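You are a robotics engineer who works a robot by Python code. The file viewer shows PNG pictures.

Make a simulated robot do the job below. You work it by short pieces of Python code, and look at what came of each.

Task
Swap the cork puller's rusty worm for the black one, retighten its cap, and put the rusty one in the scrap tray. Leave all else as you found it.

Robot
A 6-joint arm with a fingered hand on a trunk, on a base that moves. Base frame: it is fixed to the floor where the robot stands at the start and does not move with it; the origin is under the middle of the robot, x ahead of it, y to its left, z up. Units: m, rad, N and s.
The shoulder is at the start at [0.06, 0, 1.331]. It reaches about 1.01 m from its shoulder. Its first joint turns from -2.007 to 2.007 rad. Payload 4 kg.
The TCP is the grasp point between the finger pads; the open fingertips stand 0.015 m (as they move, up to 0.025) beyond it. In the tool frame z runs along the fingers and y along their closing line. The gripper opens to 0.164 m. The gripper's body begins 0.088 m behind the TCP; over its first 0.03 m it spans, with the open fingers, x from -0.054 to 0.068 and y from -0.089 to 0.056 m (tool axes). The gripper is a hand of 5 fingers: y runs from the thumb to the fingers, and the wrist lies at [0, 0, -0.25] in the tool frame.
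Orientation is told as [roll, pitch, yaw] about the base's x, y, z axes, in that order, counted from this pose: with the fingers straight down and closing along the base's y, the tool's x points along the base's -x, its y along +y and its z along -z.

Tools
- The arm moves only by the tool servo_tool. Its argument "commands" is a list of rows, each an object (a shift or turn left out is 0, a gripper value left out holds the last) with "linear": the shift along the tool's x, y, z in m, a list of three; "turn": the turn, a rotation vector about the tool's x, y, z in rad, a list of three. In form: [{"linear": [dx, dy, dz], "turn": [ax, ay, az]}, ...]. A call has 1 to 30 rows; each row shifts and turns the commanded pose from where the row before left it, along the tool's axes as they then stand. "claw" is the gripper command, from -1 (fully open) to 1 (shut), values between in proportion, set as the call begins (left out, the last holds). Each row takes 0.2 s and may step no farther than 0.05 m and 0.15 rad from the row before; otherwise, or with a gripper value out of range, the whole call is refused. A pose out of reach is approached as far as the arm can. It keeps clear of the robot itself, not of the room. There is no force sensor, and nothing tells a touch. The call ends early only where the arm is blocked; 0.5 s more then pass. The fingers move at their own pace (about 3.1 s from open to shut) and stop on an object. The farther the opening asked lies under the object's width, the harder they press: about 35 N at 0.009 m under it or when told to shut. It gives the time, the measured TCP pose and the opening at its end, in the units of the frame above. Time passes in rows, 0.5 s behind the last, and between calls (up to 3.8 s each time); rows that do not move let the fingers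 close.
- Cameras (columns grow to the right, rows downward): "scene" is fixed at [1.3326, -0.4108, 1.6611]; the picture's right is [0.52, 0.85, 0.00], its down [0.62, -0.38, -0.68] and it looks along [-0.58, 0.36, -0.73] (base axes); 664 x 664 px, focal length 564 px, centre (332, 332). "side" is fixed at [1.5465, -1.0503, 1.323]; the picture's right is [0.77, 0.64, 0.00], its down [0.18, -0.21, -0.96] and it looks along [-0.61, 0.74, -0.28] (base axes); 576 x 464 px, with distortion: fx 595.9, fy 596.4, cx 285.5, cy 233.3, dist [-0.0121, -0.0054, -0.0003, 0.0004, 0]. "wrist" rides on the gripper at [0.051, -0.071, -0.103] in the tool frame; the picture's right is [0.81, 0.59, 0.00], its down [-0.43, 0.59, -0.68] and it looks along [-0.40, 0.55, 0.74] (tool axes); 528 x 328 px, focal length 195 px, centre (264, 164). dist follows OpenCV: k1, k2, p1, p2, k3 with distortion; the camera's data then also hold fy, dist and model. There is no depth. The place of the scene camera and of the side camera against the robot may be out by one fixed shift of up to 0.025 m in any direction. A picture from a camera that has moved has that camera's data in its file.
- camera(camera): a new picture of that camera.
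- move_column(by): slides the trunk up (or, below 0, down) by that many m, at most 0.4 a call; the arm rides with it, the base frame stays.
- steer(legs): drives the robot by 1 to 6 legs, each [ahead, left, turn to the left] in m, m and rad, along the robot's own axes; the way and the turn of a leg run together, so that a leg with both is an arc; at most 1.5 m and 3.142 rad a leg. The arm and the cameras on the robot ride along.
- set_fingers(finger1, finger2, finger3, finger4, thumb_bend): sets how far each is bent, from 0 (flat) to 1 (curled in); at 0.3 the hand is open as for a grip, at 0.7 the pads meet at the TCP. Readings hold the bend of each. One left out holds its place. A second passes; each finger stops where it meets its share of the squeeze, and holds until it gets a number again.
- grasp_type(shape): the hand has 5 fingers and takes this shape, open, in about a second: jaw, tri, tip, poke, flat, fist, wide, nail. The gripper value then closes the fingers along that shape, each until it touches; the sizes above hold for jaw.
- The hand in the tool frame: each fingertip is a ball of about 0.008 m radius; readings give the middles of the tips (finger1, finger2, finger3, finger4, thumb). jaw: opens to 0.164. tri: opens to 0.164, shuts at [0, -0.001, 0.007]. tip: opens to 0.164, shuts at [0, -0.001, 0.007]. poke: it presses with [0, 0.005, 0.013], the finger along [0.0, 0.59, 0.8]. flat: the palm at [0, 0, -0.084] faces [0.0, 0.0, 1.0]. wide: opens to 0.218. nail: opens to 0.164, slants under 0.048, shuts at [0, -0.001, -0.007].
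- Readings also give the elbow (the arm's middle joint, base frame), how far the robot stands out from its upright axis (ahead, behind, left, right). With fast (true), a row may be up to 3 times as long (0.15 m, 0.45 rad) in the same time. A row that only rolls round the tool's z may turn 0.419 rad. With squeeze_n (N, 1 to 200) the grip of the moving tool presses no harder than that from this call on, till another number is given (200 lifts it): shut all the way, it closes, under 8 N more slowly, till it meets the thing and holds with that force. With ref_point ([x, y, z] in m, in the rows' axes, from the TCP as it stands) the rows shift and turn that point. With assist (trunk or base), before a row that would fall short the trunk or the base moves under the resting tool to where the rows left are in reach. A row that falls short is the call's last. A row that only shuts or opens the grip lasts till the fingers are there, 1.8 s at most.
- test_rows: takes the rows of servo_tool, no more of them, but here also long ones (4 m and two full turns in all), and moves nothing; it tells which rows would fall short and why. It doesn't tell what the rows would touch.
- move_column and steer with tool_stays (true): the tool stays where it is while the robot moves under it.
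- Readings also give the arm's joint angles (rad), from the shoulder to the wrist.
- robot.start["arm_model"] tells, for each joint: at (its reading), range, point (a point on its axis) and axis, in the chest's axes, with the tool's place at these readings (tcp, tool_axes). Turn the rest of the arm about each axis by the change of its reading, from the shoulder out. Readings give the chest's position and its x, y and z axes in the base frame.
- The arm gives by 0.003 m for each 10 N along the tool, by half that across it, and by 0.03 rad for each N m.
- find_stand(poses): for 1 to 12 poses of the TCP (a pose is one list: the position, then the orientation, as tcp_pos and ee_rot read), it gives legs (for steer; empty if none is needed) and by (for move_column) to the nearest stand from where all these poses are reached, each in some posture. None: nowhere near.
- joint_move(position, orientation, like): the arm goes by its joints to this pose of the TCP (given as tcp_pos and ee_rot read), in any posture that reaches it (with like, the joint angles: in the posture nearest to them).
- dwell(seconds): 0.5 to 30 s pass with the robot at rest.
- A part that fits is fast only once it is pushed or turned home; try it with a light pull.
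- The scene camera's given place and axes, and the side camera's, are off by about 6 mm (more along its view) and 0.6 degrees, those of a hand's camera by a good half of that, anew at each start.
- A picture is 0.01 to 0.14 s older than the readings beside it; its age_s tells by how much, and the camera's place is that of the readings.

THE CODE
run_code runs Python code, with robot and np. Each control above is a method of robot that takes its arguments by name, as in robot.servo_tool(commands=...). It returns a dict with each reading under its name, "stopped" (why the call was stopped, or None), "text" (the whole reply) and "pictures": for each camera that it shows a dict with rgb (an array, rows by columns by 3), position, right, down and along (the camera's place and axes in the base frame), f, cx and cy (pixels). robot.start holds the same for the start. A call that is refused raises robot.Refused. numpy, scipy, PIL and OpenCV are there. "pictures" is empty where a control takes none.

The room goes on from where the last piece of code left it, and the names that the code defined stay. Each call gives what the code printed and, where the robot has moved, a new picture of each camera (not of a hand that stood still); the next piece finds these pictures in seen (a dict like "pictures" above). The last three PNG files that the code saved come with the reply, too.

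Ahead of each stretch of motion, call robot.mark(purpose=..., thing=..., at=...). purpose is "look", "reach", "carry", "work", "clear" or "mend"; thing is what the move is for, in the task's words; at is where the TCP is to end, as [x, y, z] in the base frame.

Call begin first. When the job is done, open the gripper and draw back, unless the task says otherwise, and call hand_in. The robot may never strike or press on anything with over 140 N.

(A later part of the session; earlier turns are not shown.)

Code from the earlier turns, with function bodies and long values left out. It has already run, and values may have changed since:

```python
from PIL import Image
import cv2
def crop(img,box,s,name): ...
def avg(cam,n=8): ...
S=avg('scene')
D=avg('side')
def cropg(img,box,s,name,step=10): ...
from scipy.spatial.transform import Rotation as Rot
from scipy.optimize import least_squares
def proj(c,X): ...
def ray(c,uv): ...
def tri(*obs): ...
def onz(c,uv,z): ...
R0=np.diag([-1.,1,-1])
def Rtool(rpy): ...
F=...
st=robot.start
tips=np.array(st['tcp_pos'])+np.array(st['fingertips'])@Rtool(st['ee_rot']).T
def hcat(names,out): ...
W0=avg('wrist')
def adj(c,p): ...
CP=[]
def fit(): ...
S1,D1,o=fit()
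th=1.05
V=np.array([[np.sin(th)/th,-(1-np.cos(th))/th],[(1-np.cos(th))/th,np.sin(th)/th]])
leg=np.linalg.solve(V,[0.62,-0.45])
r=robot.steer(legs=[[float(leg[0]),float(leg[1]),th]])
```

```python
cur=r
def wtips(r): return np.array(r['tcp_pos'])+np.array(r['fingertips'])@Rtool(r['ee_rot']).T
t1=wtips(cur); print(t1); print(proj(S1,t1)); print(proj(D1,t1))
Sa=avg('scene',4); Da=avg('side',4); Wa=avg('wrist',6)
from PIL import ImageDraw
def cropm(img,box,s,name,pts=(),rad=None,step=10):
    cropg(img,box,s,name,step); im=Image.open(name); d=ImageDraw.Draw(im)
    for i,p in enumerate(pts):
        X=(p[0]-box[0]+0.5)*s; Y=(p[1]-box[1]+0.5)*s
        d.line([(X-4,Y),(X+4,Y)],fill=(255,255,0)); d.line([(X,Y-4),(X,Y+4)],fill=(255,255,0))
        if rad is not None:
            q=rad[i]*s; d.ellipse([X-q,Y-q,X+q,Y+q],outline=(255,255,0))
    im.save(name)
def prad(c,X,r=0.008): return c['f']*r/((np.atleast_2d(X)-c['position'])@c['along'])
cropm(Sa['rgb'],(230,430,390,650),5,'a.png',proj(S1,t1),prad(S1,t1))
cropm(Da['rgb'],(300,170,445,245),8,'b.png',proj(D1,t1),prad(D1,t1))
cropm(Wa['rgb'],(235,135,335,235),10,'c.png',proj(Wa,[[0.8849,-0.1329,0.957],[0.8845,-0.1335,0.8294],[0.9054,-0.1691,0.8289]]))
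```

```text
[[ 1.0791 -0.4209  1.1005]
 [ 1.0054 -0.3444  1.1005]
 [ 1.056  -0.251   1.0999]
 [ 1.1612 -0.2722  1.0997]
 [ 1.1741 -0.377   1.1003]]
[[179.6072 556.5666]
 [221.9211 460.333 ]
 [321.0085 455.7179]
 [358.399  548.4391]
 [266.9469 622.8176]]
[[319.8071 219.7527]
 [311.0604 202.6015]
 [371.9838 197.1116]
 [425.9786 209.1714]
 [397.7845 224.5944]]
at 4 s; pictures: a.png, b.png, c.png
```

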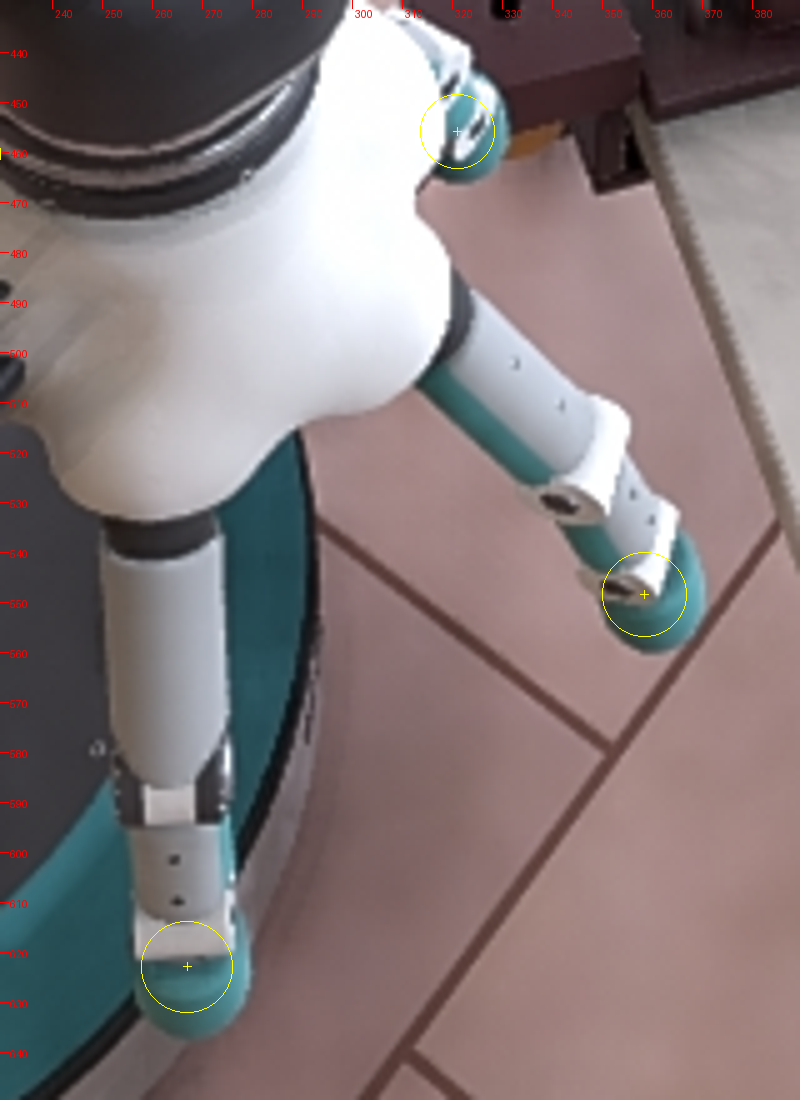

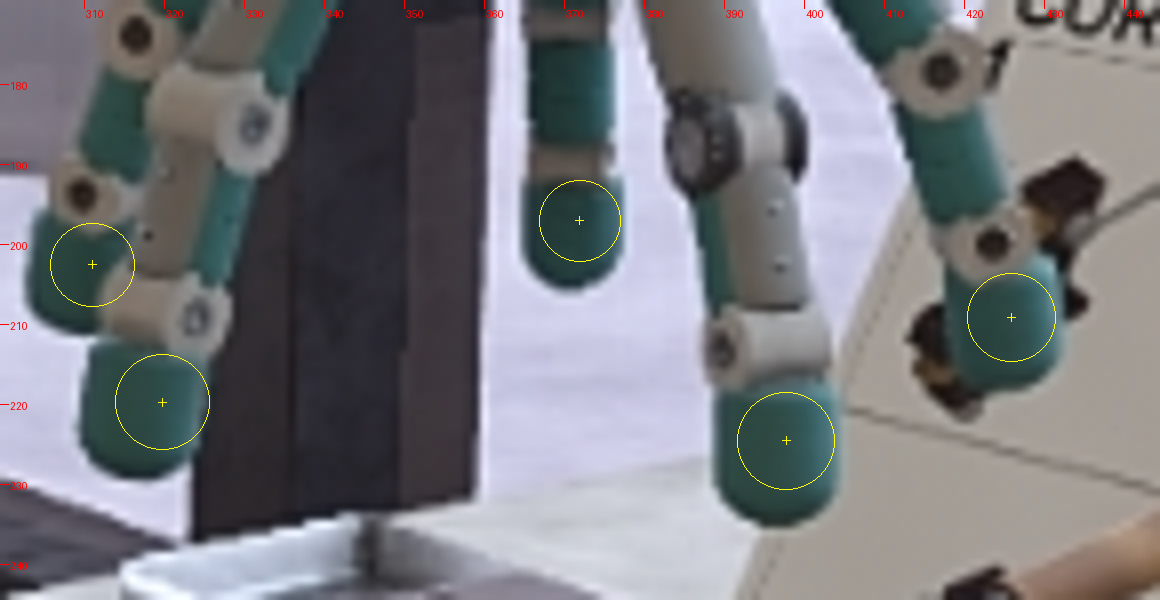

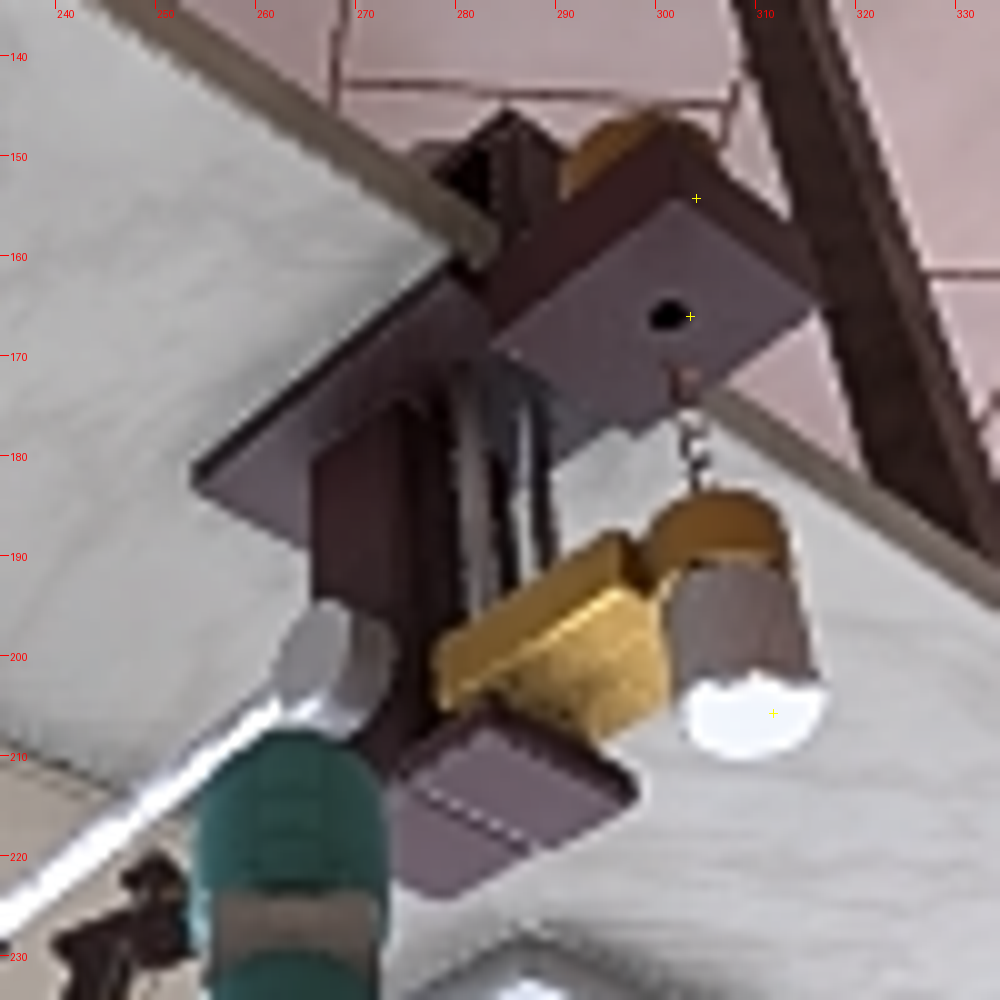

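```python
for i,uv in [(2,(322,456.8)),(3,(360,549.3)),(4,(268,625.5))]: CP.append(('S',t1[i],uv,1.0))
for i,uv in enumerate([(316.9,222),(309.2,204.9),(370.8,199.5),(425,211),(396.6,227.5)]): CP.append(('D',t1[i],uv,0.7))
WO=[] # wrist obs of features (camdata, name, uv, sigma)
WO+=[(Wa,'captop',(309.9,206.2),0.5),(Wa,'hole',(301.2,165.9),0.5),(Wa,'blk_b',(302.3,154.6),0.6),(Wa,'blk_c',(283.5,169),0.6),(Wa,'blk_a',(316.7,164.3),0.7),(Wa,'base_c',(253.7,183),0.7),(W0,'tablec',(307.3,185.2),0.7)]
WC=[(Wa,t1[2],(263.7,217.3),1.0)]
def adjw(c,p):
    B=np.stack([c['right'],c['down'],c['along']],1); q=dict(c)
    q['position']=c['position']+B@p[:3]; B2=B@Rot.from_rotvec(p[3:6]).as_matrix()
    q['right'],q['down'],q['along']=B2.T
    return q
def fit():
    names=list(F)
    X0=np.array([tri((S1,F[k][0]),(D1,F[k][1]))[0] for k in names])
    def cams(p): return adj(S,np.r_[p[0:3]+p[12:15],p[3:6]]),adj(D,np.r_[p[6:9]+p[12:15],p[9:12]])
    def res(p):
        s,d=cams(p); r=[]; Z=dict(zip(names,p[21:].reshape(-1,3)))
        for c,X,uv,sg in CP: r+=list((proj(s if c=='S' else d,X)-uv)/sg)
        for k,(a,b) in F.items(): r+=list((proj(s,Z[k])-a)/0.4)+list((proj(d,Z[k])-b)/0.4)
        for c,k,uv,sg in WO: r+=list((proj(adjw(c,p[15:21]),Z[k])-uv)/sg)
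        for c,X,uv,sg in WC: r+=list((proj(adjw(c,p[15:21]),X)-uv)/sg)
        r+=[(Z['tablec'][2]-Z['woodcb'][2])/0.002,(Z['signbr'][2]-Z['woodcb'][2])/0.002]
        r+=list((Z['captop']-Z['hole'])[:2]/0.0005)
        r+=list(p[0:3]/0.005)+list(p[6:9]/0.005)+list(p[3:6]/0.007)+list(p[9:12]/0.007)+list(p[12:15]/0.014)+list(p[15:18]/0.0025)+list(p[18:21]/0.005)
        return np.array(r)
    o=least_squares(res,np.r_[np.zeros(21),X0.ravel()])
    return (*cams(o.x),o.x[15:21],dict(zip(names,o.x[21:].reshape(-1,3))),o)
S1,D1,pw,Z,o=fit(); print(o.x[:21],o.cost)
for k in Z: print(k,Z[k])
for c,X,uv,sg in CP: print(c,proj(S1 if c=='S' else D1,X)-uv)
for c,k,uv,sg in WO: print(k,proj(adjw(c,pw),Z[k])-uv)
print(proj(adjw(Wa,pw),t1))
cropm(Wa['rgb'],(90,0,450,240),3,'a.png',proj(adjw(Wa,pw),t1),prad(adjw(Wa,pw),t1,0.0097),step=20)
AM=robot.start['arm_model']
def fk(q,r):
    T=np.eye(4)
    for i in range(7):
        a=np.array(AM['axis'][i]); 
        if np.linalg.norm(a)<.5: continue
        R=Rot.from_rotvec(a/np.linalg.norm(a)*(q[i]-AM['at'][i])).as_matrix(); p=np.array(AM['point'][i])
        M=np.eye(4); M[:3,:3]=R; M[:3,3]=p-R@p; T=T@M
    C=np.array(r['chest axes']).T
    return np.array(r['chest position'])+C@(T[:3,:3]@AM['tcp']+T[:3,3]), C@T[:3,:3]@np.array(AM['tool_axes']).T
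print(fk(cur['joint angles'],cur),Rtool(cur['ee_rot']))
def ik(p,R,q0,r):
    idx=[0,1,3,4,5,6]
    def f(x):
        q=np.zeros(7); q[idx]=x; a,b=fk(q,r); return np.r_[a-p,0.3*Rot.from_matrix(b@R.T).as_rotvec()]
    o=least_squares(f,np.array(q0)[idx]); q=np.zeros(7); q[idx]=o.x; return q,o.cost
print(ik(Z['captop']+[0,0,0.05],Rtool([0,0,-3.5]),[0.2,0.2,0,2.1,0,0.8,2.8],cur))
print(ik(Z['wormtop'],Rtool([0,0,0]),[0.2,0.2,0,2.1,0,0.8,0],cur))
```

```text
[-0.0032 -0.0011 -0.0037  0.0044 -0.0067 -0.0061  0.0032  0.0012  0.0014
  0.0011  0.0063  0.0047  0.0001  0.0007 -0.0176  0.0006  0.0011 -0.0003
 -0.0023  0.007  -0.0008] 20.937262776354657
captop [ 0.8857 -0.1325  0.9599]
hole [ 0.8857 -0.1325  0.8319]
blk_a [ 0.8484 -0.1527  0.8294]
blk_b [ 0.9065 -0.1681  0.8315]
blk_c [ 0.9227 -0.1016  0.8298]
base_c [0.9624 0.0108 0.809 ]
hub [ 0.9513 -0.0489  0.9074]
wormtop [ 1.163  -0.0221  0.9102]
whole [ 1.1641 -0.0213  0.8715]
woodc [ 1.1842 -0.0578  0.8713]
woodcb [ 1.1838 -0.0559  0.798 ]
woodr [ 1.1992 -0.0011  0.871 ]
woodl [ 1.1274 -0.0421  0.8712]
signtl [0.8407 0.3586 1.0585]
signbr [1.2147 0.1235 0.7988]
tablec [0.4349 0.0335 0.7946]
S [-0.0294  0.2649]
S [-0.574  -0.6574]
D [-0.1464 -0.0263]
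D [0.1923 0.1878]
D [0.2757 0.6512]
D [-0.5262  0.54  ]
D [-0.0055  0.2613]
S [-0.5822  0.3371]
S [-1.2104  0.5219]
S [-0.2049 -1.5594]
D [1.307  0.1007]
D [ 0.6634 -0.4113]
D [ 0.1859 -0.4802]
D [-0.2209  0.5363]
D [-0.4388 -0.2127]
captop [ 0.0268 -0.258 ]
hole [0.2445 0.2035]
blk_b [-0.186  -0.3103]
blk_c [ 0.2265 -0.1287]
blk_a [0.4228 0.4745]
base_c [0.6559 0.8004]
tablec [-0.5711 -0.4079]
[[369.5944  31.4419]
 [365.7269 176.1447]
 [262.9281 217.4881]
 [158.4369 175.2455]
 [150.1086  29.165 ]]
(array([ 1.0936, -0.3362,  1.107 ]), array([[-0.4838, -0.8752, -0.0018],
       [-0.8752,  0.4838, -0.0002],
       [ 0.0011,  0.0016, -1.    ]])) [[-0.4836 -0.8753 -0.0005]
 [-0.8753  0.4836 -0.0009]
 [ 0.001   0.     -1.    ]]
(array([0.24  , 0.4454, 0.    , 2.3836, 0.0014, 0.3128, 2.7535]), np.float64(1.800641754312302e-18))
(array([ 0.4457,  1.1466,  0.    ,  1.2835,  0.0005,  0.7119, -0.9512]), np.float64(5.3645205521603596e-21))
at 4 s; pictures: a.png
```

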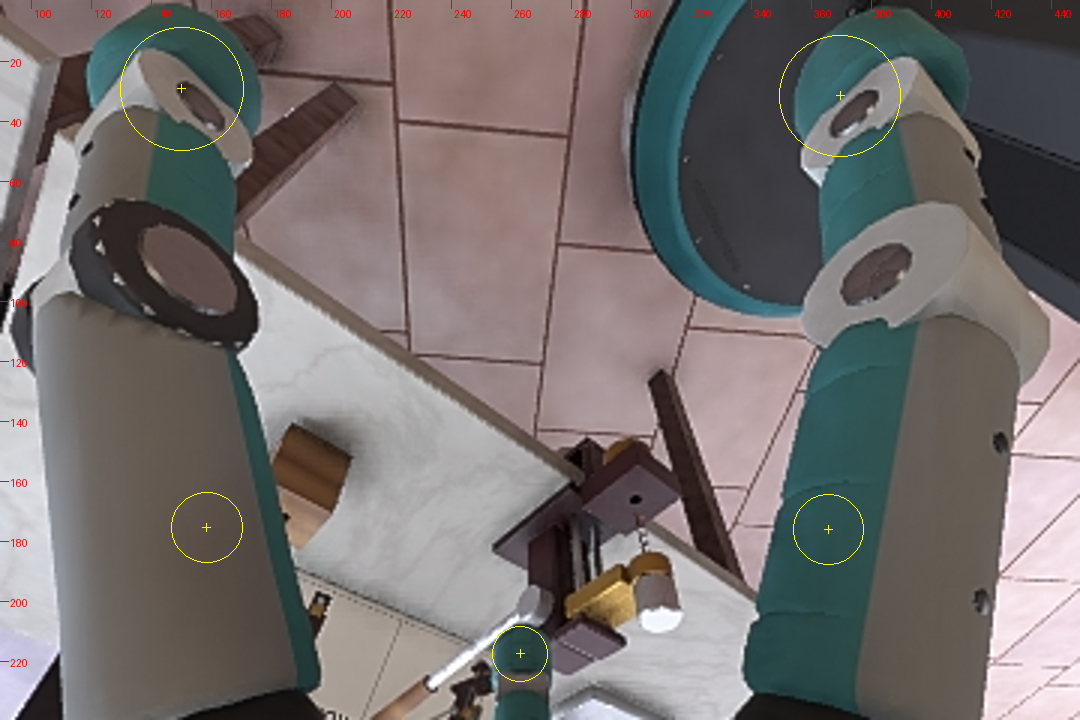

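```python
yaw0=-3.58
p=np.array([0.8857,-0.1325,1.03])
q,c=ik(p,Rtool([0,0,yaw0]),[0.2,0.2,0,2.1,0,0.8,2.8],cur); print(q)
robot.mark(purpose='reach',thing="cork puller's cap",at=[0.8857,-0.1325,0.953])
cur=robot.joint_move(position=p.tolist(),orientation=[0,0,yaw0+2*np.pi],like=q.tolist())
print(cur['text'])
```

```text
[0.2401 0.3826 0.     2.394  0.0012 0.3653 2.8336]
time: 12.6
tcp_pos: [0.8855, -0.13, 1.0296]
ee_rot: [0.005, 0.001, 2.709]
gripper_width: 0.164
shape: jaw
bend: [0.3, 0.3, 0.3, 0.3, 0.3]
fingertips: [[0.0844, -0.0282, 0.0069], [0.0531, 0.0733, 0.0069], [-0.0532, 0.0742, 0.0073], [-0.0855, -0.0282, 0.0075], [0.0, -0.0902, 0.007]]
joint angles: [0.237, 0.38, 0.0, 2.4, -0.009, 0.365, 2.84]
elbow: [0.7643, -0.2645, 1.6453]
trunk travel left (down, up): [-0.859, 0.131]
robot x, y, heading: [0.6237, -0.4432, 1.062]
stands out: [0.498, 0.349, 0.308, 0.308]
chest position: [0.6219, -0.4391, 1.3298]
chest axes: [[0.4842, 0.875, -0.001], [-0.875, 0.4842, -0.0005], [0.0, 0.0011, 1.0]]
at 13 s; pictures: scene, wrist, side
```

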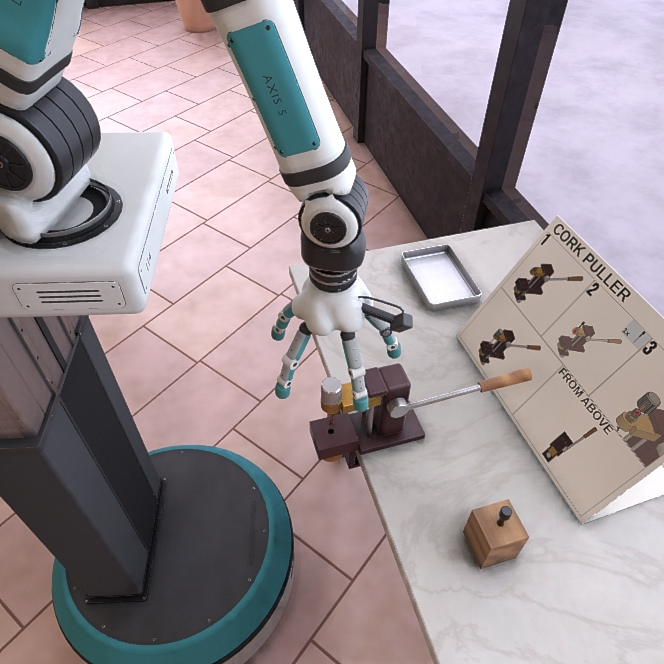

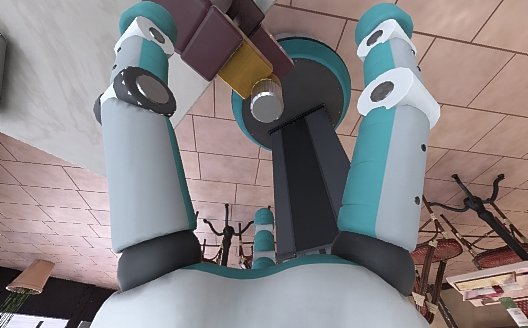

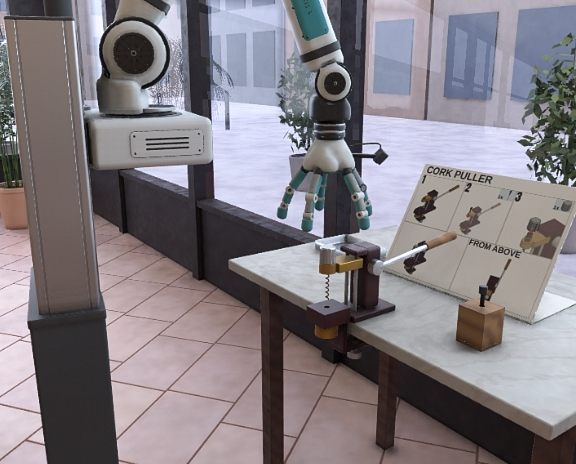

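```python
Sb=avg('scene',5); Db=avg('side',5); Wb=avg('wrist',6)
t2=wtips(cur)
def circ(c,r,n=24): a=np.linspace(0,2*np.pi,n,endpoint=False); return np.array(c)+r*np.stack([np.cos(a),np.sin(a),0*a],1)
w=adjw(Wb,pw)
cropm(Wb['rgb'],(225,40,305,130),11,'a.png',proj(w,np.vstack([circ(Z['captop'],0.016),[Z['captop']]])))
cropm(Sb['rgb'],(265,315,410,420),8,'b.png',proj(S1,t2),prad(S1,t2,0.0097))
cropm(Db['rgb'],(270,190,385,245),10,'c.png',proj(D1,t2),prad(D1,t2,0.0097))
print(proj(S1,t2),proj(D1,t2),proj(w,Z['captop']))
print(robot.camera(camera='wrist')['text'])
```

```text
[[361.4047 402.635 ]
 [284.1077 390.7898]
 [278.9949 334.0544]
 [344.2196 313.5492]
 [394.55   351.548 ]] [[363.9775 223.6617]
 [307.4384 225.7206]
 [282.5222 213.4514]
 [320.3009 205.3018]
 [367.5601 210.7511]] [263.9    107.5406]
taken
at 13 s; pictures: a.png, b.png, c.png
```

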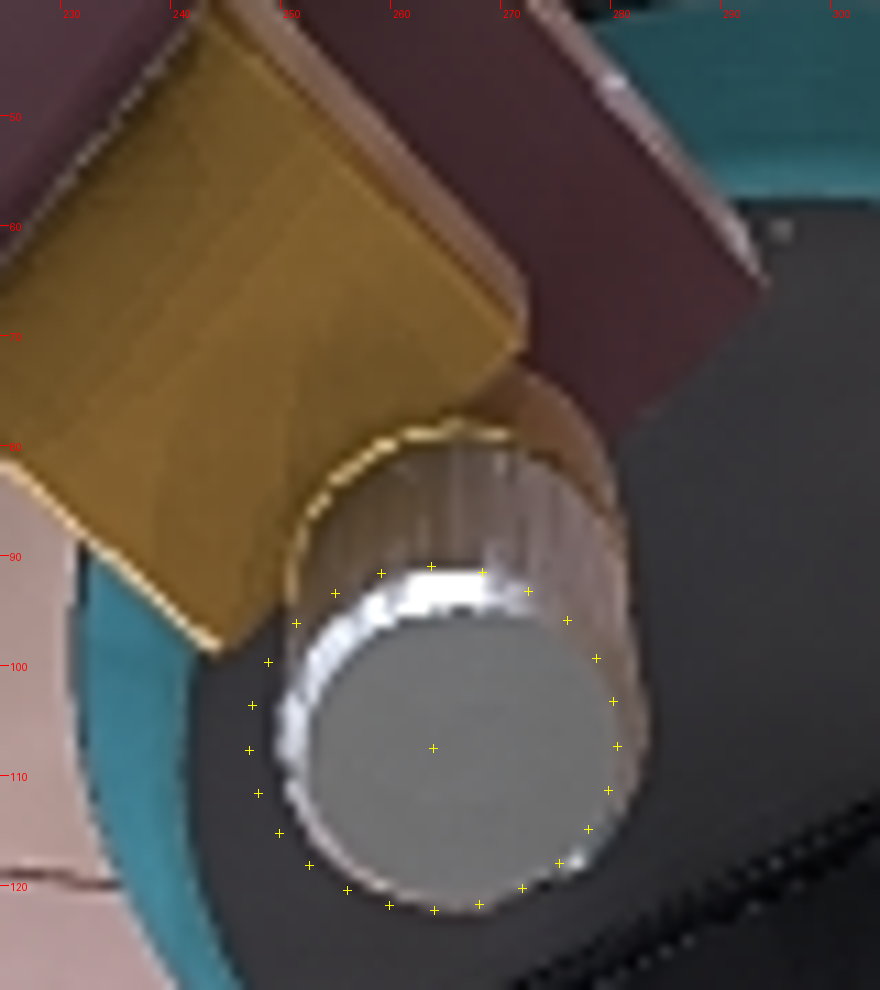

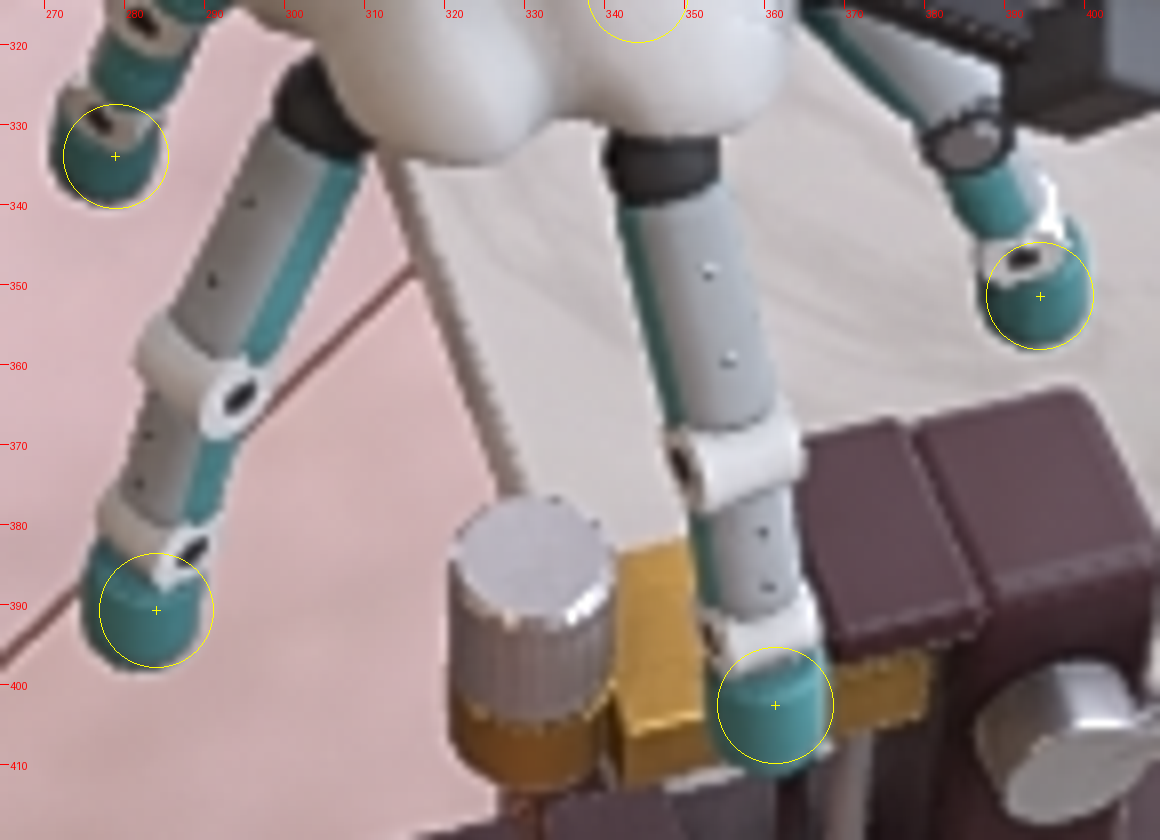

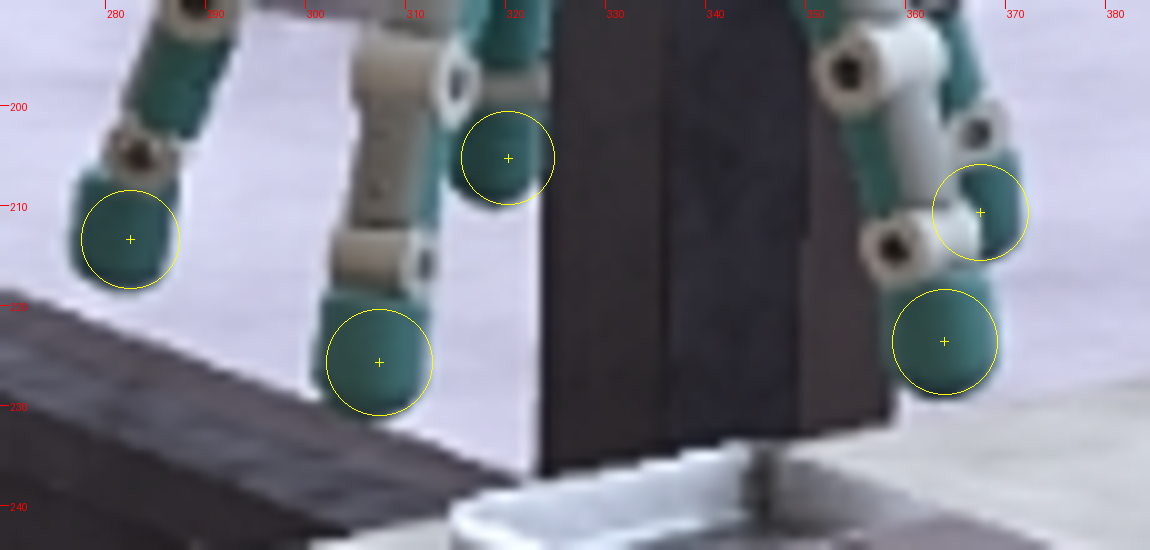

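```python
CP=[(c,X,uv,sg*1.8) for c,X,uv,sg in CP]
for i,uv in [(0,(360.8,403.8)),(1,(282.3,391.2)),(2,(277.6,333.6)),(4,(393.8,351.5))]: CP.append(('S',t2[i],uv,0.7))
for i,uv in [(0,(363.4,223.8)),(1,(306.3,225.9)),(2,(281.4,213.6)),(3,(319,205.6))]: CP.append(('D',t2[i],uv,0.6))
WO+=[(Wb,'captop',(266.7,108.6),0.5)]
WC=[(Wb,t2[2],(263.7,217.3),1.0)]
S1,D1,pw,Z,o=fit(); print(o.x[:21],o.cost)
for k in Z: print(k,Z[k])
for c,X,uv,sg in CP[-8:]: print(c,proj(S1 if c=='S' else D1,X)-uv)
for c,k,uv,sg in WO: print(k,proj(adjw(c,pw),Z[k])-uv)
print(proj(adjw(Wb,pw),t2))
w=adjw(Wb,pw)
cropm(Wb['rgb'],(225,40,305,130),11,'a.png',proj(w,np.vstack([circ(Z['captop']-[0,0,0.002],0.016),circ(Z['captop']-[0,0,0.032],0.016)])))
cropm(Db['rgb'],(305,235,355,315),12,'b.png',proj(D1,np.vstack([circ(Z['captop']-[0,0,0.002],0.016,12),circ(Z['captop']-[0,0,0.032],0.016,12),circ(Z['captop']-[0,0,0.052],0.017,12)])))
```

```text
[-0.003   0.001  -0.0022  0.0034 -0.0085 -0.0066  0.003  -0.001   0.0001
  0.003   0.0062  0.0021  0.0002 -0.0005 -0.0167 -0.0009 -0.0008 -0.0021
 -0.0061  0.0063 -0.0012] 23.26509408564387
captop [ 0.8874 -0.1325  0.9611]
hole [ 0.8874 -0.1324  0.8327]
blk_a [ 0.8498 -0.1521  0.8298]
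blk_b [ 0.9078 -0.1676  0.8318]
blk_c [ 0.9242 -0.101   0.8303]
base_c [0.9642 0.0113 0.8098]
hub [ 0.9528 -0.0482  0.908 ]
wormtop [ 1.1646 -0.0211  0.9106]
whole [ 1.1658 -0.0204  0.8718]
woodc [ 1.1858 -0.0569  0.8715]
woodcb [ 1.1856 -0.0552  0.7983]
woodr [ 1.2009 -0.0001  0.8714]
woodl [ 1.129  -0.0413  0.8716]
signtl [0.8439 0.3573 1.0607]
signbr [1.2168 0.1243 0.7993]
tablec [0.4372 0.0341 0.7953]
S [-0.4047 -1.2138]
S [ 0.9839 -0.4173]
S [0.6024 0.4691]
S [-0.282   0.0185]
D [-0.0769  0.1198]
D [0.6449 0.0338]
D [0.5921 0.1216]
D [0.6324 0.0425]
captop [ 0.026  -0.0792]
hole [0.2617 0.2192]
blk_b [-0.1579 -0.2057]
blk_c [ 0.2435 -0.0988]
blk_a [0.3967 0.5332]
base_c [0.6596 0.7147]
tablec [-0.6624 -0.0803]
captop [-0.2483 -0.2162]
[[373.2435  29.9268]
 [367.456  176.0635]
 [263.7782 217.4052]
 [159.0847 174.7156]
 [151.6898  26.9184]]
at 13 s; pictures: a.png, b.png
```

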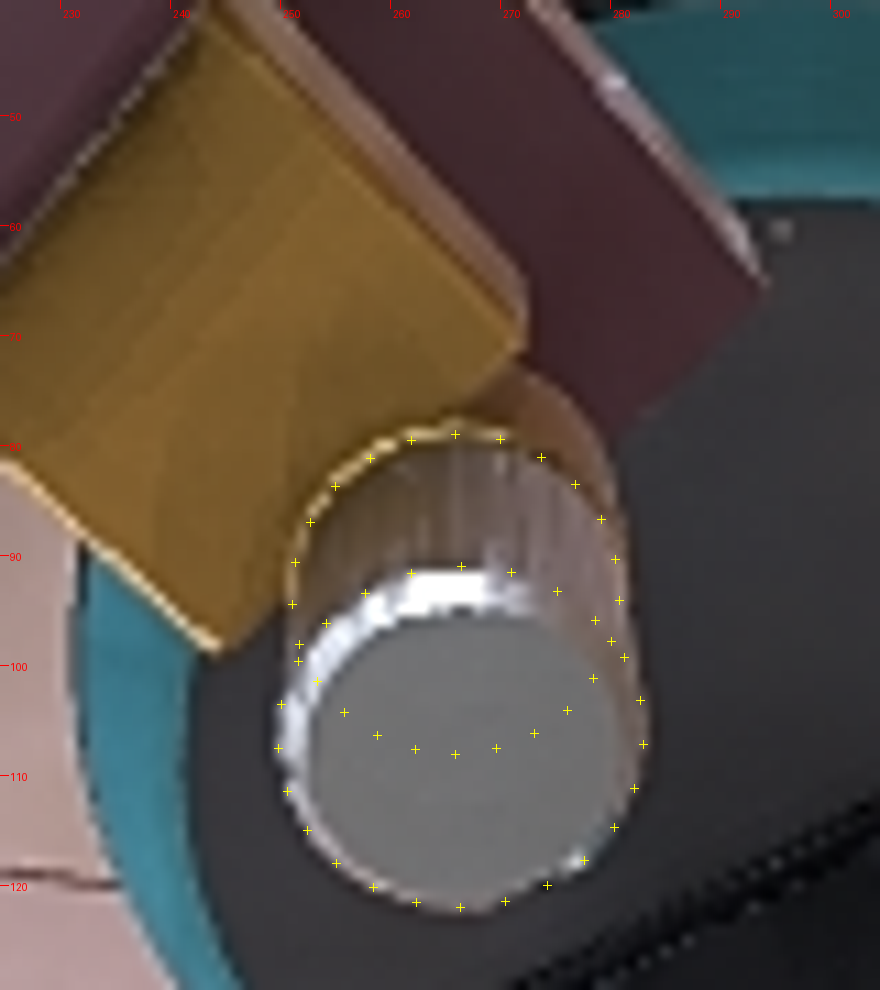

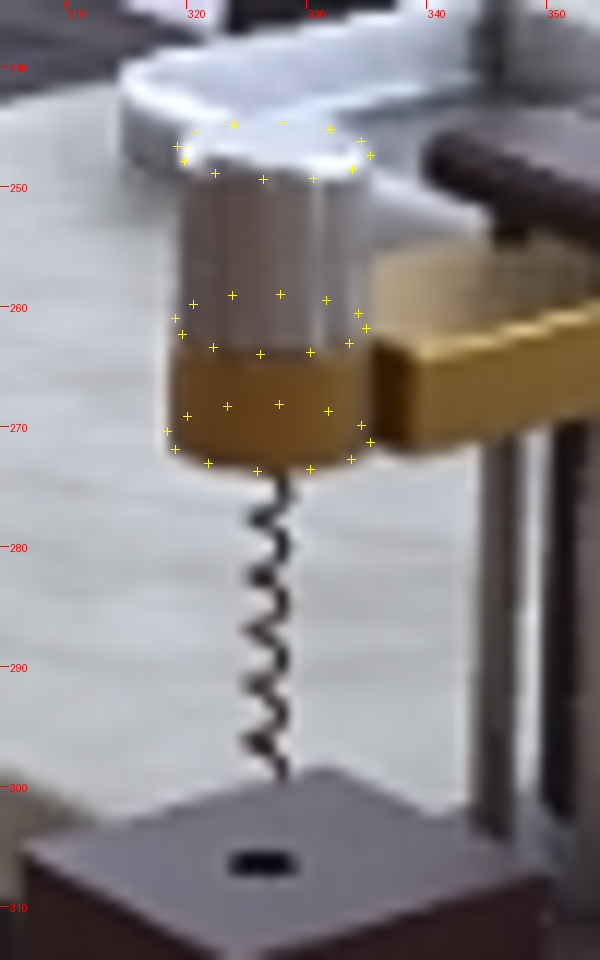

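```python
def pose(r): return np.array(r['tcp_pos']),Rtool(r['ee_rot'])
def mkrows(p0,R0_,poses):
    rows=[]; p,R=p0,R0_
    for pn,Rn in poses:
        rows.append({'linear':(R.T@(pn-p)).tolist(),'turn':Rot.from_matrix(R.T@Rn).as_rotvec().tolist()}); p,R=pn,Rn
    return rows
def seg(p0,R0_,p1,R1,n,ease=True):
    rv=Rot.from_matrix(R0_.T@R1).as_rotvec(); out=[]
    for i in range(1,n+1):
        s=i/n
        if ease: s=0.5*s+0.5*(0.5-0.5*np.cos(np.pi*s))
        out.append((p0+(np.array(p1)-p0)*s,R0_@Rot.from_rotvec(rv*s).as_matrix()))
    return out
def clawfor(w): return float(np.clip(1-2*w/0.164,-1,1))
def brief(r):
    for k in('time','stopped','tcp_pos','ee_rot','gripper_width','bend','fingertips','joint angles','chest position'): print(k,r.get(k))
    for k in r:
        if k not in('stopped','text','time','tcp_pos','ee_rot','gripper_width','shape','bend','fingertips','joint angles','elbow','trunk travel left (down, up)','robot x, y, heading','stands out','chest position','chest axes','pictures'): print('EXTRA',k,r[k])
def run(poses,frm=None,**kw):
    global cur,CMD
    p0,R0_=frm if frm is not None else CMD
    cur=robot.servo_tool(commands=mkrows(p0,R0_,poses),**kw); CMD=poses[-1]
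    pm,Rm=pose(cur); print('err mm',(pm-CMD[0])*1000,'rot',Rot.from_matrix(Rm@CMD[1].T).as_rotvec())
    return cur
CAP=np.array([0.8874,-0.1325])
p0,Rr=pose(cur)
run(seg(p0,Rr,np.r_[CAP,0.978],Rtool([0,0,yaw0]),10),frm=(p0,Rr),claw=clawfor(0.052))
brief(cur)
```

```text
err mm [-0.6 -1.9 -0.6] rot [-0.0008 -0.004  -0.0022]
time 15.8
stopped None
tcp_pos [0.8868, -0.1344, 0.9774]
ee_rot [-0.001, 0.004, 2.701]
gripper_width 0.0522
bend [0.58, 0.58, 0.58, 0.58, 0.57]
fingertips [[0.0319, -0.0114, 0.0066], [0.0198, 0.0263, 0.007], [-0.0193, 0.0274, 0.0066], [-0.0318, -0.0114, 0.0065], [-0.0003, -0.034, 0.006]]
joint angles [0.248, 0.541, 0.0, 2.375, -0.01, 0.223, 2.841]
chest position [0.6221, -0.439, 1.3298]
EXTRA joints allow a turn about the tool's z of [0.175, -5.76]
at 16 s; pictures: scene, wrist, side
```

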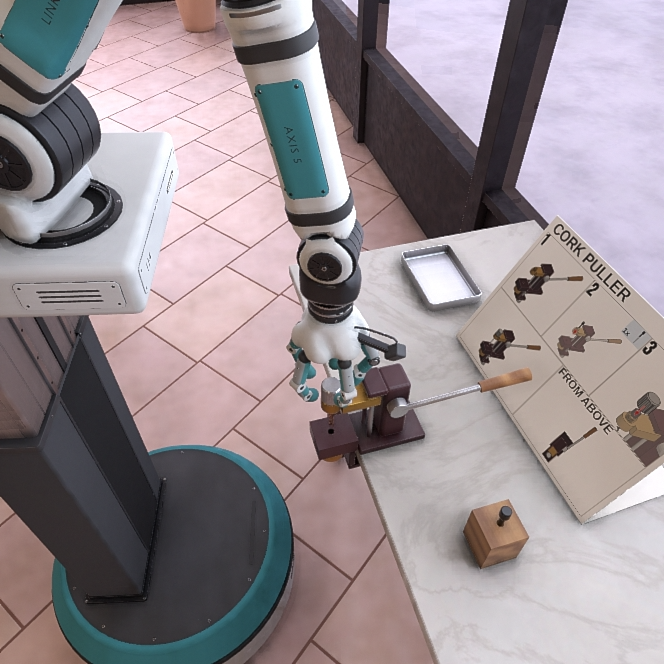

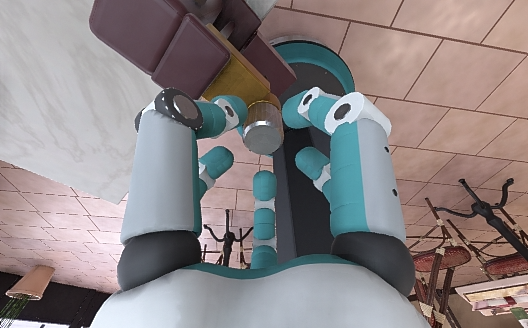

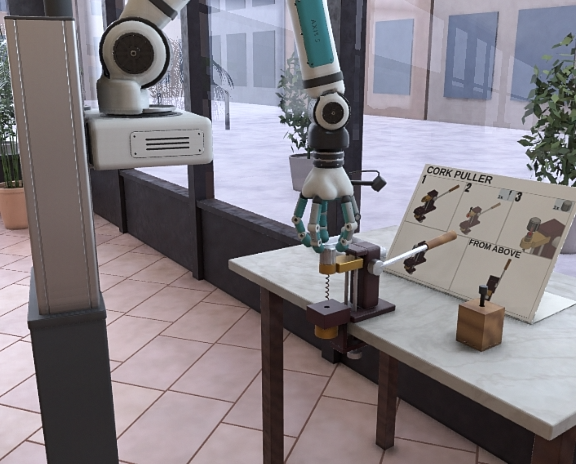

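```python
Rj=Rtool([0,0,yaw0]); pj=np.array([0.8857,-0.1325,1.03])
CMD=(pj+Rj@Rr.T@(CMD[0]-p0),Rj@Rr.T@CMD[1])
print(CMD[0],pose(cur)[0]-CMD[0],Rot.from_matrix(pose(cur)[1]@CMD[1].T).as_rotvec())
Wc=avg('wrist',6); Dc=avg('side',5); w=adjw(Wc,pw); t3=wtips(cur)
cropm(Wc['rgb'],(200,85,330,205),8,'a.png',proj(w,np.vstack([circ(Z['captop']-[0,0,0.002],0.016),circ(Z['captop']-[0,0,0.032],0.016),t3])),np.r_[np.zeros(48),prad(w,t3,0.009)])
cropm(Dc['rgb'],(285,205,385,285),10,'b.png',proj(D1,t3),prad(D1,t3,0.009))
print(proj(w,Z['captop']),proj(w,t3))
```

```text
[ 0.8876 -0.1348  0.9784] [-0.0008  0.0004 -0.001 ] [-0.0058 -0.0028  0.0036]
[260.7787 139.915 ] [[292.518  114.883 ]
 [303.4943 158.7477]
 [263.2912 180.0963]
 [220.3857 159.0235]
 [230.7939 116.2101]]
at 16 s; pictures: a.png, b.png
```

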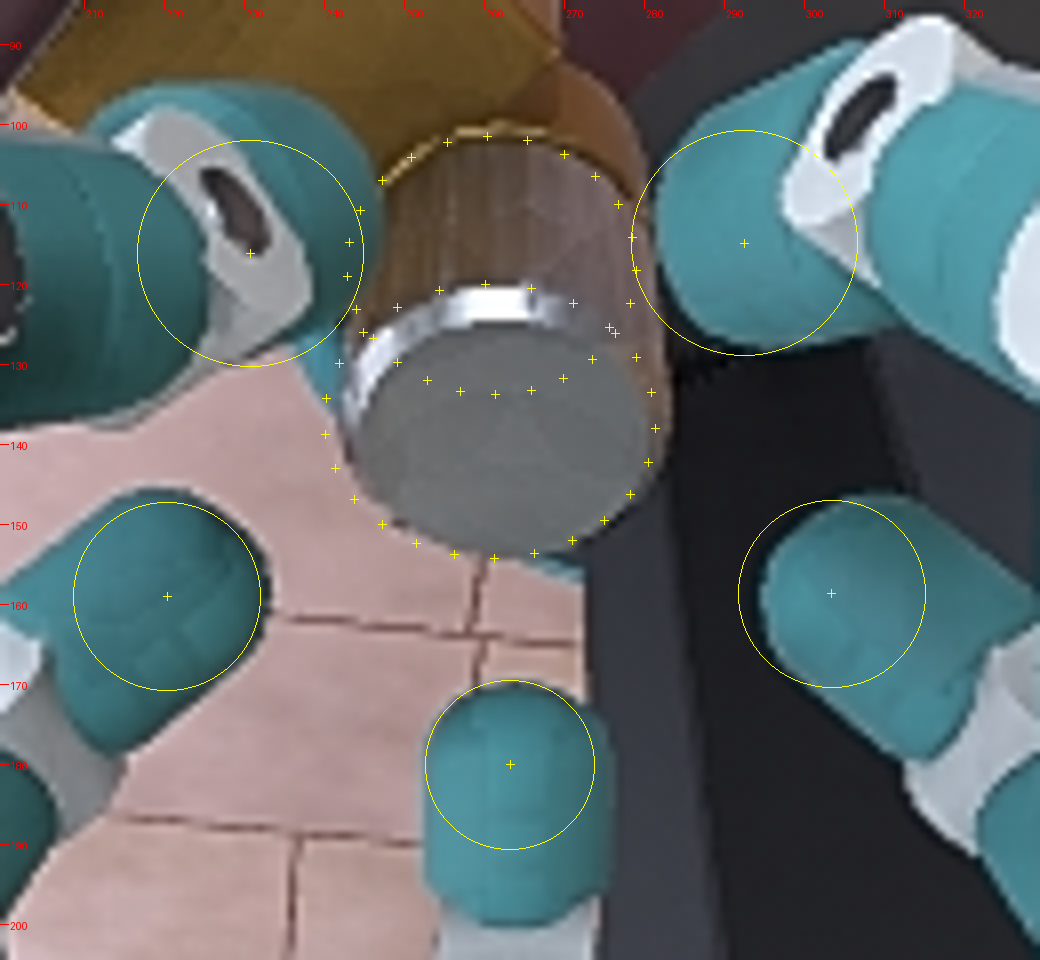

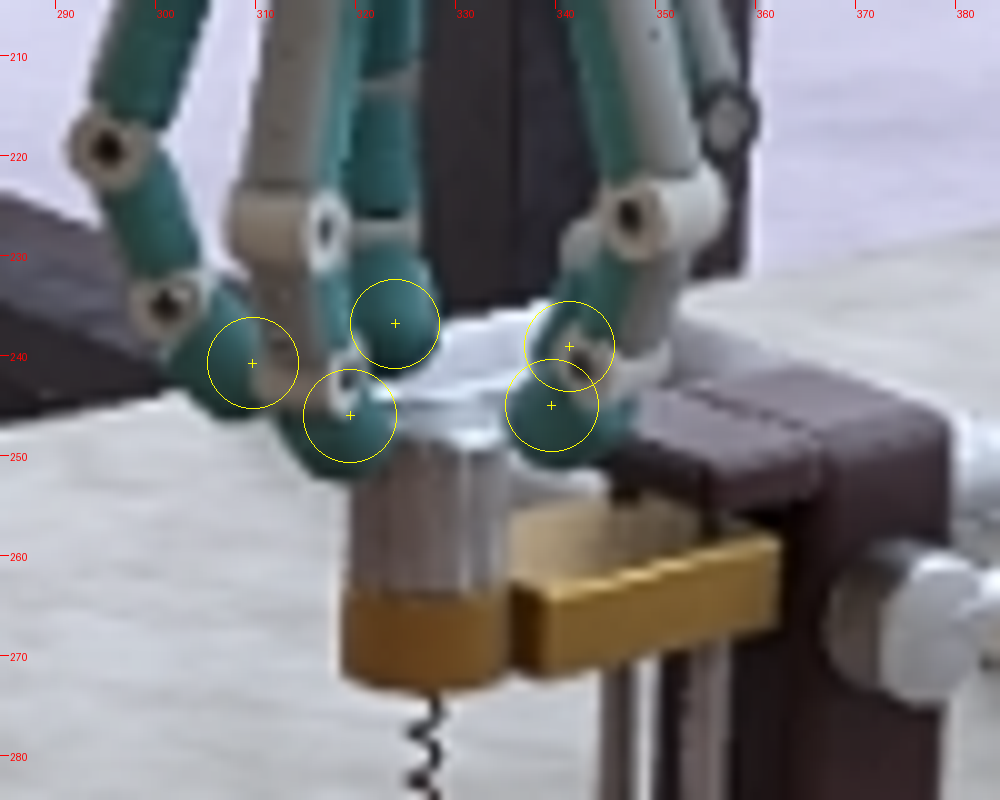

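```python
WO+=[(Wc,'captop',(262.3,139.5),0.5)]
S1,D1,pw,Z,o=fit(); print(Z['captop'],pw)
wa=adjw(Wa,pw)
print('plate near corner',tri((S1,(368.3,394.5)),(D1,(355,251.5)),(wa,(283,207))))
print('plate far corner',tri((S1,(359,371)),(D1,(340.3,246.5)),(wa,(298.3,214))))
print('carriage corner',tri((S1,(343,406.3)),(D1,(338.7,263.7)),(wa,(296.5,193))))
a=tri((S1,(368.3,394.5)),(D1,(355,251.5)),(wa,(283,207)))[0]; b=tri((S1,(359,371)),(D1,(340.3,246.5)),(wa,(298.3,214)))[0]
u=(a-b)[:2]/np.linalg.norm((a-b)[:2]); d=a[:2]-Z['captop'][:2]; print('dist',d[0]*u[1]-d[1]*u[0])
cropg(Wc['rgb'],(130,0,300,120),6,'a.png')
```

```text
[ 0.8876 -0.1327  0.9611] [-0.0015 -0.0004 -0.0024 -0.0049  0.0076 -0.0001]
plate near corner (array([ 0.9259, -0.088 ,  0.9469]), [array([0.7264, 0.6805]), array([ 0.8775, -0.08  ]), array([1.3733, 0.0886])])
plate far corner (array([ 0.8777, -0.0736,  0.9445]), [array([0.2941, 0.2202]), array([-0.1428, -0.0228]), array([0.1437, 0.074 ])])
carriage corner (array([ 0.9114, -0.1251,  0.9274]), [array([0.1012, 0.1299]), array([0.3647, 0.0981]), array([0.4559, 0.1051])])
dist -0.05380358623876833
at 16 s; pictures: a.png
```

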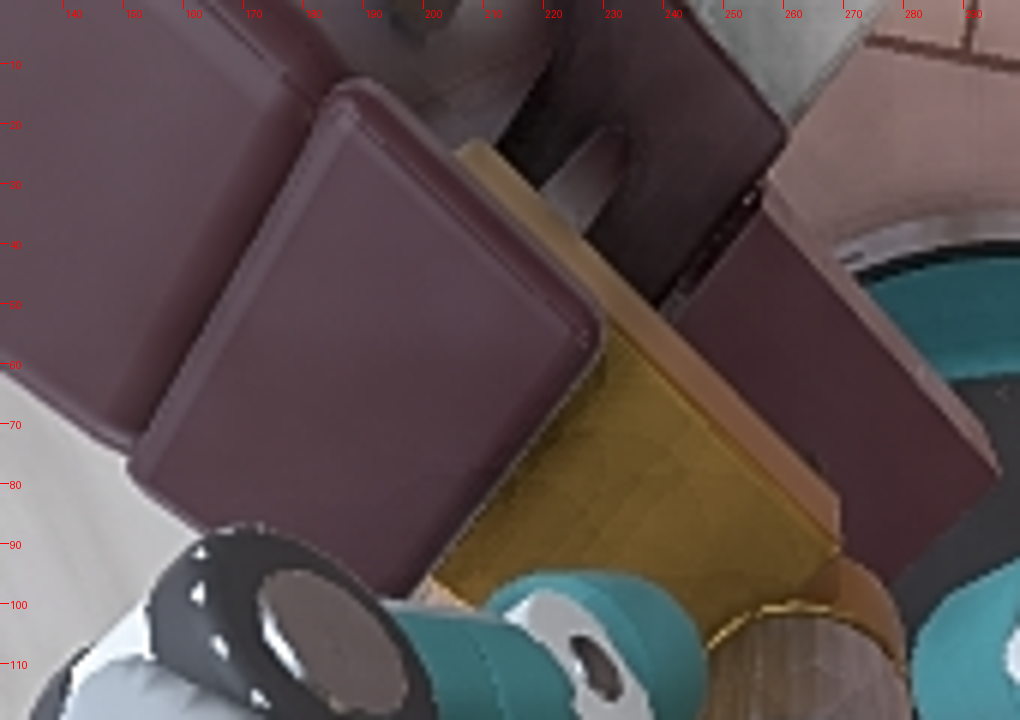

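```python
G=np.array([0.888,-0.133,0.956]); Rg=Rtool([0,0,yaw0])
run(seg(*CMD,G,Rg,4),claw=clawfor(0.044))
print(cur['tcp_pos'],cur['gripper_width'])
run([CMD],claw=1)
brief(cur)
def center(r):
    t=np.array(r['fingertips']); 
    o=least_squares(lambda x:np.hypot(t[:,0]-x[0],t[:,1]-x[1])-x[2],[0,0,0.02]); 
    p,R=pose(r); print('centre tool',o.x,'res',o.fun,'world',p+R@np.r_[o.x[:2],t[:,2].mean()])
    return o.x
center(cur)
```

```text
err mm [ 0.1 -0.7 -1.2] rot [-0.0008 -0.004  -0.0022]
[0.8881, -0.1337, 0.9548] 0.0431
err mm [ 0.9 -0.1 -1.1] rot [ 0.001  -0.0049 -0.0032]
time 18.4
stopped None
tcp_pos [0.8889, -0.1331, 0.9549]
ee_rot [-0.003, 0.004, 2.7]
gripper_width 0.0258
bend [0.65, 0.65, 0.65, 0.64, 0.63]
fingertips [[0.0192, -0.005, 0.0054], [0.0112, 0.016, 0.0062], [-0.0118, 0.0156, 0.0064], [-0.0188, -0.0063, 0.0055], [-0.0007, -0.0205, 0.0057]]
joint angles [0.246, 0.614, 0.0, 2.349, -0.014, 0.173, 2.848]
chest position [0.6229, -0.4378, 1.3301]
EXTRA joints allow a turn about the tool's z of [0.175, -5.76]
centre tool [ 0.     -0.0005  0.0199] res [-0.0001  0.      0.0001 -0.0002  0.0002] world [ 0.8891 -0.1327  0.9491]
at 18 s; pictures: scene, wrist, side
```

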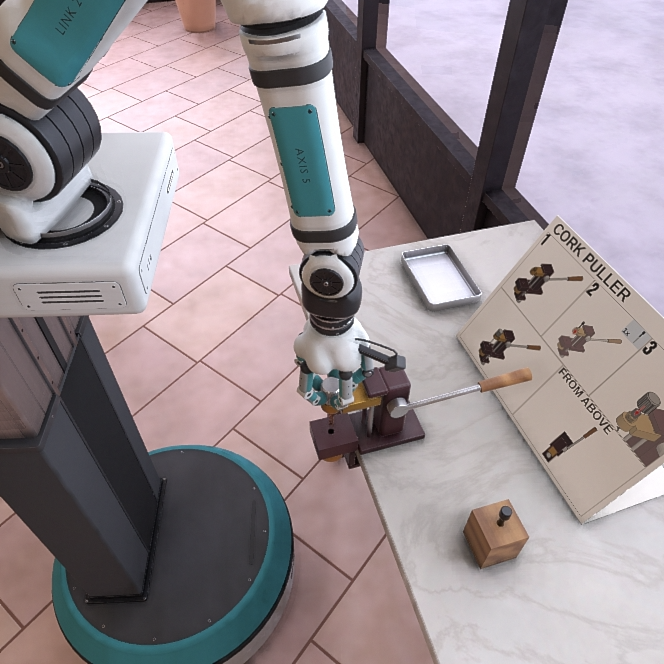

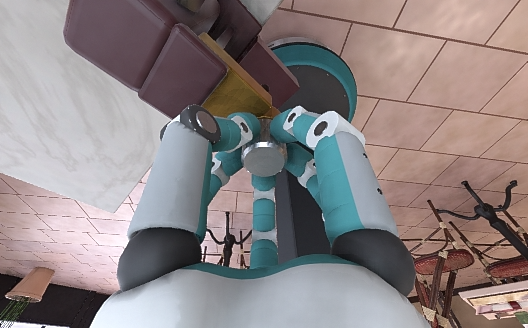

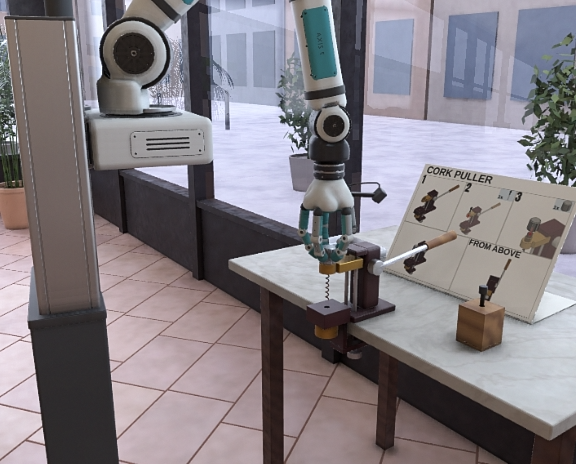

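```python
Wg=avg('wrist',5); Dg=avg('side',5); rg=cur
robot.mark(purpose='work',thing="cork puller's cap",at=[0.8886,-0.1329,0.959])
def twist(y0,dys,p0,p1):
    ys=y0+np.cumsum(dys); s=np.cumsum(dys)/np.sum(dys)
    return [(np.array(p0)+(np.array(p1)-np.array(p0))*si,Rtool([0,0,y])) for y,si in zip(ys,s)],ys[-1]
ps,yaw=twist(yaw0,[0.08,0.12]+[0.145]*17,[0.8886,-0.1329,0.956],[0.8886,-0.1329,0.9575])
run(ps); brief(cur); center(cur); print(yaw)
Wh=avg('wrist',5); Dh=avg('side',5)
cropg(Wg['rgb'],(225,110,305,190),7,'c1.png'); cropg(Wh['rgb'],(225,110,305,190),7,'c2.png'); hcat(['c1.png','c2.png'],'a.png')
cropg(Dg['rgb'],(300,230,360,310),9,'c1.png'); cropg(Dh['rgb'],(300,230,360,310),9,'c2.png'); hcat(['c1.png','c2.png'],'b.png')
```

```text
err mm [-1.5 -1.2 -4.2] rot [-0.0039  0.0083  0.002 ]
time 22.7
stopped None
tcp_pos [0.8871, -0.1341, 0.9533]
ee_rot [-0.009, 0.002, -0.913]
gripper_width 0.025
bend [0.69, 0.7, 0.69, 0.7, 0.63]
fingertips [[0.0083, -0.0156, 0.0031], [0.0202, 0.0008, 0.0014], [0.0065, 0.0207, 0.0018], [-0.0172, 0.0122, 0.0023], [-0.0008, -0.0184, 0.0036]]
joint angles [0.251, 0.623, 0.0, 2.342, 0.023, 0.183, 0.133]
chest position [0.6218, -0.4371, 1.3305]
EXTRA joints allow a turn about the tool's z of [2.793, -3.142]
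centre tool [-0.      0.0019  0.02  ] res [-0.0006  0.0003 -0.0001  0.      0.0004] world [ 0.8886 -0.133   0.9508]
-0.915
at 23 s; pictures: scene, wrist, side, a.png, b.png
```

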